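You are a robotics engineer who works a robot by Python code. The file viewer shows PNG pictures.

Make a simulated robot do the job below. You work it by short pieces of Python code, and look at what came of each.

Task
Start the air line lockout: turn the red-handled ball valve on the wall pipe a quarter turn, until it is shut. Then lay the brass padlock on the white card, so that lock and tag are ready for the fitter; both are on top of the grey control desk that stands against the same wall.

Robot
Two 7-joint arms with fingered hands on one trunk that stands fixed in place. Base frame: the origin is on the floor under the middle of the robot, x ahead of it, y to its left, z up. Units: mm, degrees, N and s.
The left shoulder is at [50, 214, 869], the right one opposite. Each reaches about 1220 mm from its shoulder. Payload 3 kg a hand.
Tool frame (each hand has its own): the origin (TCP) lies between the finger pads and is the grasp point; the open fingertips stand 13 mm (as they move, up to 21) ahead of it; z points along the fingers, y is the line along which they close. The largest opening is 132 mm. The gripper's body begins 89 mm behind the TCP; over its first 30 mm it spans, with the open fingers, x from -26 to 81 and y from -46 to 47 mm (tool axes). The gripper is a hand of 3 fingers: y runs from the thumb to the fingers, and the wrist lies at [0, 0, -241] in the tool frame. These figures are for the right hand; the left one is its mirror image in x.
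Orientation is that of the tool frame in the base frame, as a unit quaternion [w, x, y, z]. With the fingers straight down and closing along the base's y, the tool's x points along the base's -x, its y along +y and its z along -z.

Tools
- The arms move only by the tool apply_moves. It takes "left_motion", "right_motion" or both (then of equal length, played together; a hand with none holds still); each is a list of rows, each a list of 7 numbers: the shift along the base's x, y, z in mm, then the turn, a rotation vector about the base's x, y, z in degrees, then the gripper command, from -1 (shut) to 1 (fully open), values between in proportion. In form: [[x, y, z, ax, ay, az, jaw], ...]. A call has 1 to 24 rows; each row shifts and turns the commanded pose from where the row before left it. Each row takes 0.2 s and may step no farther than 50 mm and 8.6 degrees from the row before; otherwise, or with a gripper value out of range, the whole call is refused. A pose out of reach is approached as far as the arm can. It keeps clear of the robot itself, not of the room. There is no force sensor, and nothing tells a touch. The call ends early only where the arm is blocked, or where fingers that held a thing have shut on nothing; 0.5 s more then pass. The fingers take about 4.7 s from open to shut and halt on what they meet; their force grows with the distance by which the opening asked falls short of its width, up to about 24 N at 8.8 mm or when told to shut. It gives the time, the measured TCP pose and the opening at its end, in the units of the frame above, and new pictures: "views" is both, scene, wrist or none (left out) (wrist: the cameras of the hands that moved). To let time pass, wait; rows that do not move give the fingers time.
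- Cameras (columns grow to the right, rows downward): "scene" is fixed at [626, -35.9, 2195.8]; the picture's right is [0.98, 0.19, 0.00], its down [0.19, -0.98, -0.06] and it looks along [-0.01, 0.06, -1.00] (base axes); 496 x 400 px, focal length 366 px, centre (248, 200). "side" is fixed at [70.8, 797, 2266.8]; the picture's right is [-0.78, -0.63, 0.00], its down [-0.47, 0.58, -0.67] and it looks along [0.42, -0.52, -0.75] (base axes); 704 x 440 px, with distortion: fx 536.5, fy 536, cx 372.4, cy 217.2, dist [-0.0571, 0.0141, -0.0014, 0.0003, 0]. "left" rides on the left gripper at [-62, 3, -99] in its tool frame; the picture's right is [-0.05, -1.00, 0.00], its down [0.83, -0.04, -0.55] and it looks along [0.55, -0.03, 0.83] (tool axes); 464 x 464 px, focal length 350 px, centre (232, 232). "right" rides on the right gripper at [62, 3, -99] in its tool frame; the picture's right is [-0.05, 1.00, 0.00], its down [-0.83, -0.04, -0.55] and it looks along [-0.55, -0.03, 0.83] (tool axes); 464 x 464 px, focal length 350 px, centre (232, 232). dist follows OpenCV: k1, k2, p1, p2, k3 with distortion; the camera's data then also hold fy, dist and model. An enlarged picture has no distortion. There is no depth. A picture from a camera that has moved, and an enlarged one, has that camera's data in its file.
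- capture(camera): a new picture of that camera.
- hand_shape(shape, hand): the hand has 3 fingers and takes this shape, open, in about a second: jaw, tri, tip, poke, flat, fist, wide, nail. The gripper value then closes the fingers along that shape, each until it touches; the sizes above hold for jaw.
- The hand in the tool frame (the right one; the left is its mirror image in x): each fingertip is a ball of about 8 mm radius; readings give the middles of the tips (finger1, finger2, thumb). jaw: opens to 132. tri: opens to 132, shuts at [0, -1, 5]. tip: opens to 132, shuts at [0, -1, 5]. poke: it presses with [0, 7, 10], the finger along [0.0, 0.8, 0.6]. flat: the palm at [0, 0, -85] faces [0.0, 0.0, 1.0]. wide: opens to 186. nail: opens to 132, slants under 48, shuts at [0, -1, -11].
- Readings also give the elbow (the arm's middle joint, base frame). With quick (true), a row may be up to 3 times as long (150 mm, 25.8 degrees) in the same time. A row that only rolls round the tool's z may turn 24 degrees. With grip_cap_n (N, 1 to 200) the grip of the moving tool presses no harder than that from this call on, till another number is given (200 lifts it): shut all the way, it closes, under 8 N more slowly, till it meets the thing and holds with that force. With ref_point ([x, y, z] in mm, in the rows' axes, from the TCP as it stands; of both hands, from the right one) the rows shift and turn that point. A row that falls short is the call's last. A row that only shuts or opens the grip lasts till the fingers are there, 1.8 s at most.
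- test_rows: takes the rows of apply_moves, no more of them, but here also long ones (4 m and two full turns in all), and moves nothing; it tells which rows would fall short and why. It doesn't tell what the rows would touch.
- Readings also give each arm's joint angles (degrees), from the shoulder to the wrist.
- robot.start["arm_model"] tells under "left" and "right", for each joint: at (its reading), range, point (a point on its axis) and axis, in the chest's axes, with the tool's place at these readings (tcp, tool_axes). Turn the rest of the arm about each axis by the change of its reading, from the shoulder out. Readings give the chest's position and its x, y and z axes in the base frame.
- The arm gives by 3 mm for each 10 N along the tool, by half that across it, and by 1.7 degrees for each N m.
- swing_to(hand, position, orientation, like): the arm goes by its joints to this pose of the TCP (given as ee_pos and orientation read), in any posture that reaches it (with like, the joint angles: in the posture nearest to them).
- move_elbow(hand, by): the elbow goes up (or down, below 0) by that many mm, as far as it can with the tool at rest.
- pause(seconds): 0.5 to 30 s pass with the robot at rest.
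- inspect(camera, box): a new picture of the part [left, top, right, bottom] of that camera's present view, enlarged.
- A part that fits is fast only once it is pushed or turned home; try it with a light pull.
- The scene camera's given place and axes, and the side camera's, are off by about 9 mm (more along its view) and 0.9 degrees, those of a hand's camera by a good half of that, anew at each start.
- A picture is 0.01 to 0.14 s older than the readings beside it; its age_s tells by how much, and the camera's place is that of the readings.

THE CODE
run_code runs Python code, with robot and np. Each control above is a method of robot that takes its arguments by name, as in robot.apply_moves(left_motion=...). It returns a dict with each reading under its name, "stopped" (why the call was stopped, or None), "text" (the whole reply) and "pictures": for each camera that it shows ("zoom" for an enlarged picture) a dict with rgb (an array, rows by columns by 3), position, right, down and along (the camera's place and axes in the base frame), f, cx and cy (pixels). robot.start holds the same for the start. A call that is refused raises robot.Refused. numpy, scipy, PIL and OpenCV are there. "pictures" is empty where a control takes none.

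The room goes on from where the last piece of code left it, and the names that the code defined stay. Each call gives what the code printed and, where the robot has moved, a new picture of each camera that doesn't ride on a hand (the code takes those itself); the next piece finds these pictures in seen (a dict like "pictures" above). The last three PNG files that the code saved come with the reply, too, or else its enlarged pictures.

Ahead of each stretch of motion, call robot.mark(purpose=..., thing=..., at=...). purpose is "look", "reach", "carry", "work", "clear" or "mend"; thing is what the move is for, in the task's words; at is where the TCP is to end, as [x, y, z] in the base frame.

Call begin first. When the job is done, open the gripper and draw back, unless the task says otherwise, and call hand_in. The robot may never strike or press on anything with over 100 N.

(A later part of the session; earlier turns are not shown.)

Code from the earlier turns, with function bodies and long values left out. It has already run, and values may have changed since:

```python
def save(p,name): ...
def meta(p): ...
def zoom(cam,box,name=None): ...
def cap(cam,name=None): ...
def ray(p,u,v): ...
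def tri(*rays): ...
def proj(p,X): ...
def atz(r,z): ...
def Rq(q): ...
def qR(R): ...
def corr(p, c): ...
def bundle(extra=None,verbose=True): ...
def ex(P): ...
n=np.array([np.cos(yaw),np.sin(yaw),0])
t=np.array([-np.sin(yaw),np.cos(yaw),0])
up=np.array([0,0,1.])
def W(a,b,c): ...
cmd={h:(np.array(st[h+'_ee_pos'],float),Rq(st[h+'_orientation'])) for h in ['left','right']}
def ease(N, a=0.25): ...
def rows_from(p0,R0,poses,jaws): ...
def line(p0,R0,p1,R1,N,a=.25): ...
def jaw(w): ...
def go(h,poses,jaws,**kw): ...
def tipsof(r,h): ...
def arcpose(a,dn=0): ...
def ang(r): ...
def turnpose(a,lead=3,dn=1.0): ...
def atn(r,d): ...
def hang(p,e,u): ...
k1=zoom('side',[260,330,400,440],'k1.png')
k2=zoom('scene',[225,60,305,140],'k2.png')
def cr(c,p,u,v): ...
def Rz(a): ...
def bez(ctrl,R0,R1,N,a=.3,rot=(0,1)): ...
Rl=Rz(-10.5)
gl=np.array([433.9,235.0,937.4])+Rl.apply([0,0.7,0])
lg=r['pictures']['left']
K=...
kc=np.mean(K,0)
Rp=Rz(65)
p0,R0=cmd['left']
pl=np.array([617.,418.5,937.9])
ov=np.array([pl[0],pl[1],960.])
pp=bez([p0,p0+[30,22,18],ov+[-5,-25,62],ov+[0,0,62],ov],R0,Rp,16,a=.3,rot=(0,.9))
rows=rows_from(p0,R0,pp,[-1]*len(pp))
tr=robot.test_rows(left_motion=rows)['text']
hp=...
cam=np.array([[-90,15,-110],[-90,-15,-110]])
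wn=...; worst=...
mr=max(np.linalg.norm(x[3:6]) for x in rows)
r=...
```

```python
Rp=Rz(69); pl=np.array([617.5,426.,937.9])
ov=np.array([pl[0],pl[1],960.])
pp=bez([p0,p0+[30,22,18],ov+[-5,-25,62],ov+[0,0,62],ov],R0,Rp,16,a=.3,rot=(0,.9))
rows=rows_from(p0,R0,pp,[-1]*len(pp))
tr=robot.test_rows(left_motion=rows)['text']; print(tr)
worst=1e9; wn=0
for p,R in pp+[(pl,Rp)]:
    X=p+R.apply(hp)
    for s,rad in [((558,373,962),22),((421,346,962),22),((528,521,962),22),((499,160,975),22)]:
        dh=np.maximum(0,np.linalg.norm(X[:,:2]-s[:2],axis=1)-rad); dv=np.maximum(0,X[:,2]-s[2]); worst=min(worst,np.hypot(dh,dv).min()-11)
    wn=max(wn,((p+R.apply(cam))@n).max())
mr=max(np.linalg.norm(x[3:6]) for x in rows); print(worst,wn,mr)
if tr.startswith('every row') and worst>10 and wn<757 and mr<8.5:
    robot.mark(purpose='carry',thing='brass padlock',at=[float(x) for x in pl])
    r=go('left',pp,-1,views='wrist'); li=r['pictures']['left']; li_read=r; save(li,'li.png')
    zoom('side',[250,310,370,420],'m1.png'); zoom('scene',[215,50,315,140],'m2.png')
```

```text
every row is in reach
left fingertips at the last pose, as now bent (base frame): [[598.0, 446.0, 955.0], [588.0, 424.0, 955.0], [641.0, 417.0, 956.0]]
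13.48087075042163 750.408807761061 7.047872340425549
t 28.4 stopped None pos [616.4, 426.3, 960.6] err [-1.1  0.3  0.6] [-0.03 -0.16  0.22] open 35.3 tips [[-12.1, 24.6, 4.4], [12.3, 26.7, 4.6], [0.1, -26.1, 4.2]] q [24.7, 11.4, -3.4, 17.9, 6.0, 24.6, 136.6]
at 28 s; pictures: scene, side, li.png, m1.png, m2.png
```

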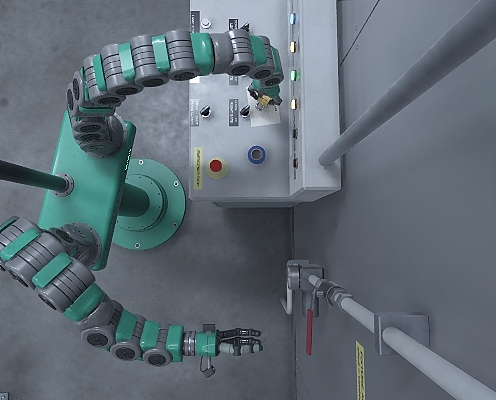

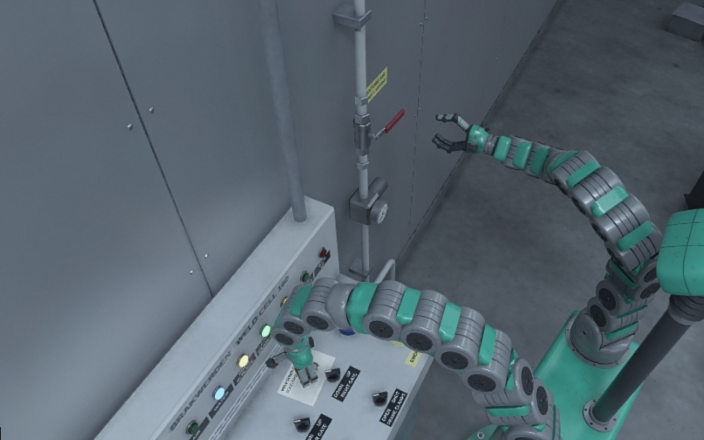

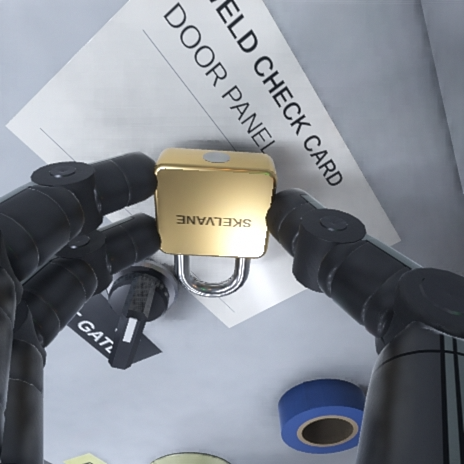

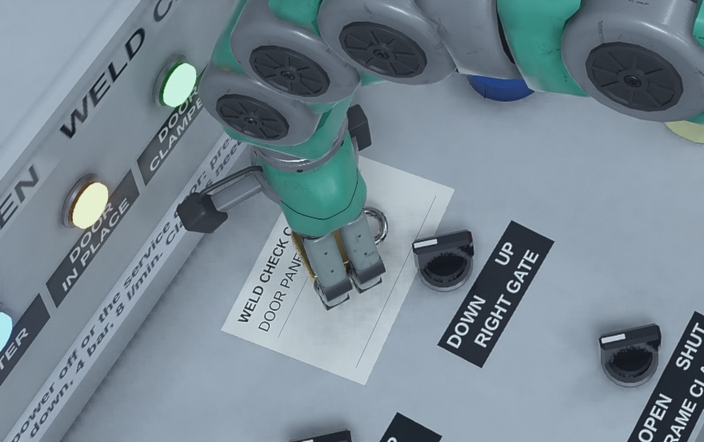

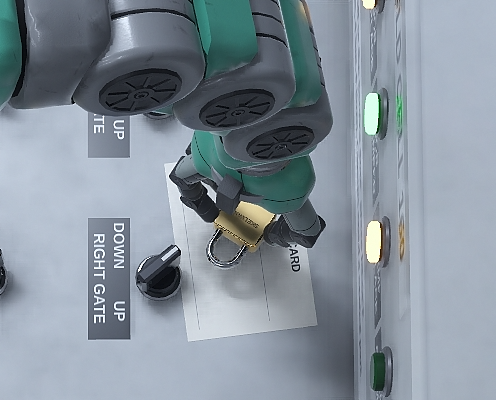

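```python
for uv,k in [((399,241),0),((230,327),1),((6,125),2)]:
    print(K[k],tri(cr('left',li,*uv),cr('side',k1,*[(240,61),(376,110),(286,305)][k]),cr('scene',k2,*[(326,316),(181,334),(153,134)][k])))
pl=np.array([618.5,426.,936.8]); p0=cmd['left'][0]
r=go('left',[(p0+(pl-p0)*s,Rp) for s in (.3,.62,.87,1)],-1,views='wrist'); save(r['pictures']['left'],'lj.png')
```

```text
[689.76 360.87 924.64] (array([690.08, 361.22, 922.4 ]), array([0.9, 1.1, 0.4]))
[590.49 328.45 923.16] (array([590.73, 328.59, 921.74]), array([0.5, 0.8, 0.5]))
[543.82 468.55 923.57] (array([543.84, 469.32, 922.9 ]), array([1.3, 0.9, 0.6]))
t 29.5 stopped None pos [618.3, 425.7, 939.1] err [-0.2 -0.3  2.3] [-0.06 -0.32  0.22] open 35.3 tips [[-12.1, 24.6, 4.4], [12.3, 26.7, 4.6], [0.1, -26.1, 4.2]] q [24.6, 11.8, -3.4, 18.5, 6.1, 23.4, 136.4]
at 30 s; pictures: scene, side, lj.png
```

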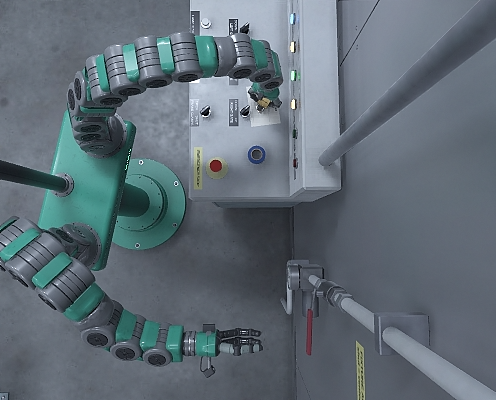

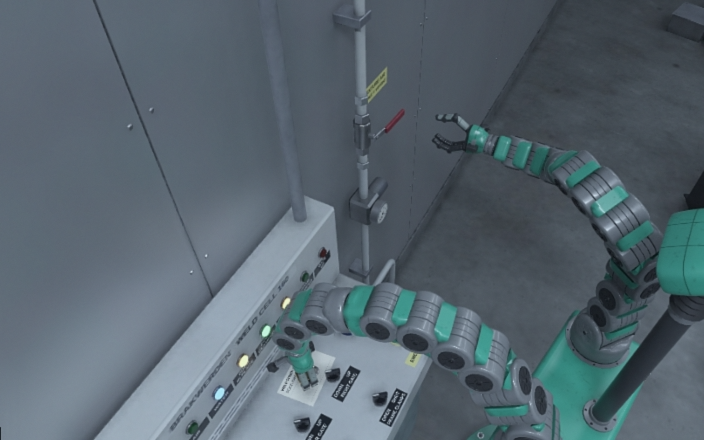

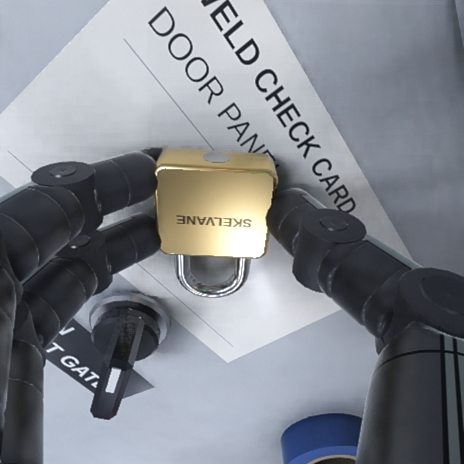

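```python
p1_=pl+1.8*up; end=p1_+170*up-80*n
pp=[(p1_,Rp),(p1_,Rp)]+bez([p1_,p1_+70*up,p1_+120*up-10*n,end],Rp,Rp,9,a=.35)
tr=robot.test_rows(left_motion=rows_from(*cmd['left'],pp,[0]*len(pp)))['text']; print(tr)
if tr.startswith('every row'):
    robot.mark(purpose='clear',thing='brass padlock',at=[float(x) for x in end])
    r=go('left',pp,[-1]+[jaw(56)]*10,views='wrist'); save(r['pictures']['left'],'lk.png')
    zoom('scene',[180,10,340,205],'f1.png'); zoom('side',[335,95,425,235],'f2.png')
```

```text
every row is in reach
left fingertips at the last pose, as now bent (base frame): [[520.0, 431.0, 1104.0], [511.0, 409.0, 1104.0], [564.0, 401.0, 1105.0]]
t 33.0 stopped None pos [539.5, 411.2, 1109.3] err [-0.58  1.01  0.7 ] [ 0.13 -0.19  0.13] open 55.3 tips [[-11.8, 35.5, 3.6], [11.9, 36.0, 5.2], [-0.3, -36.5, 3.6]] q [26.1, 6.5, -2.9, 17.1, 5.4, 30.6, 135.1]
at 33 s; pictures: scene, side, lk.png, f1.png, f2.png
```

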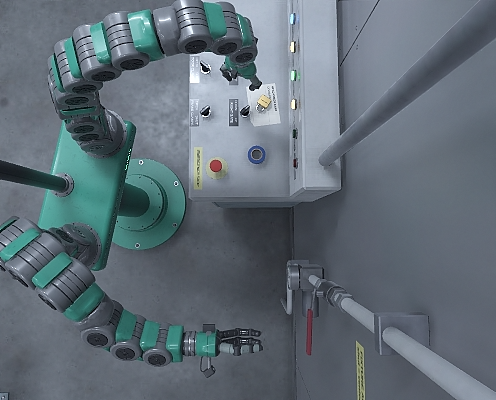

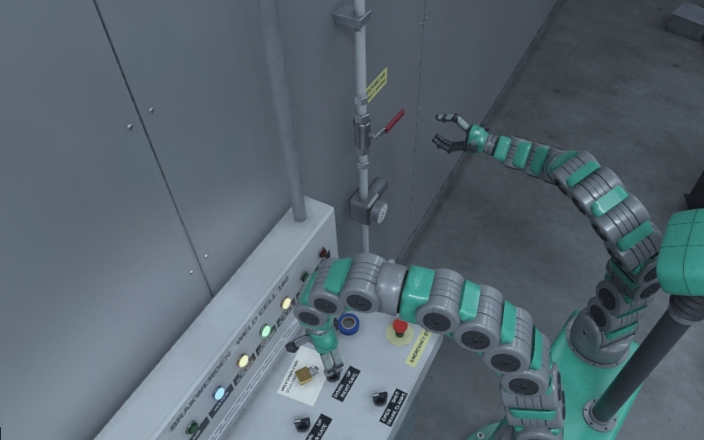

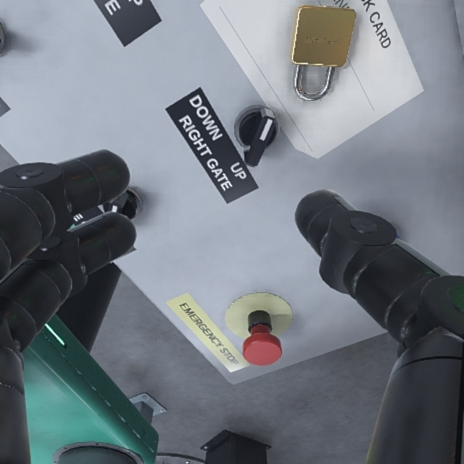

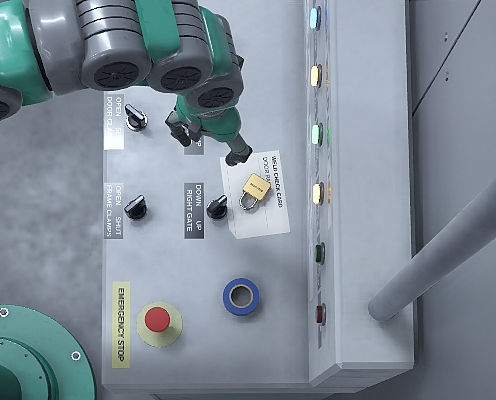

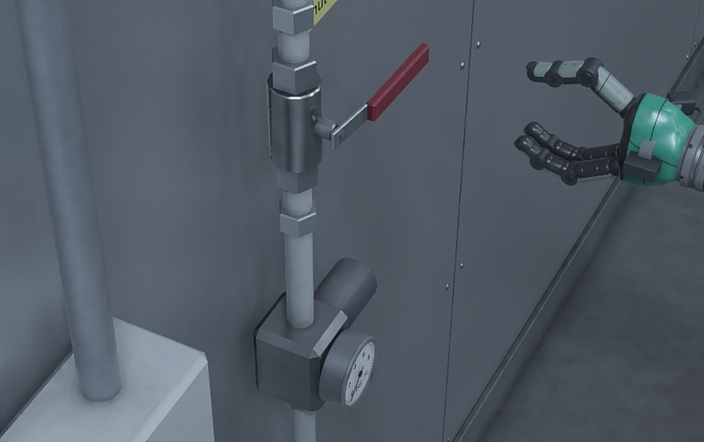

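```python
zoom('side',[365,197,397,227],'g1.png'); cap('right','g2.png'); zoom('scene',[225,60,305,140],'g3.png');
```

```text
at 33 s; pictures: g1.png, g2.png, g3.png
```

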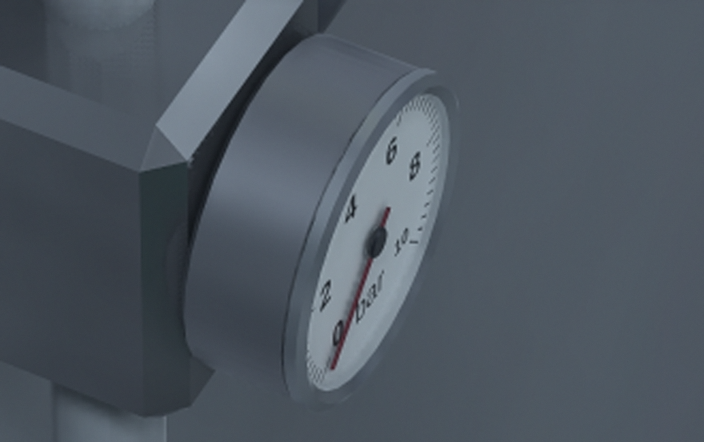

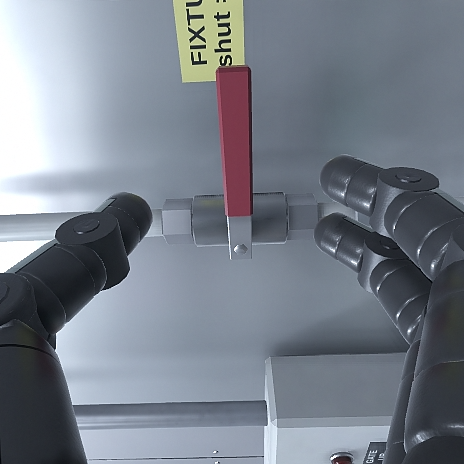

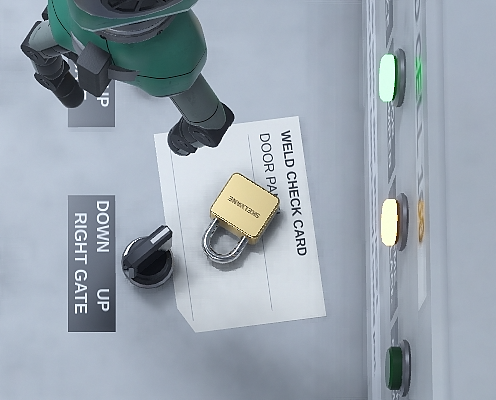

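Request:
hand_in()

```text
Handed in.
```

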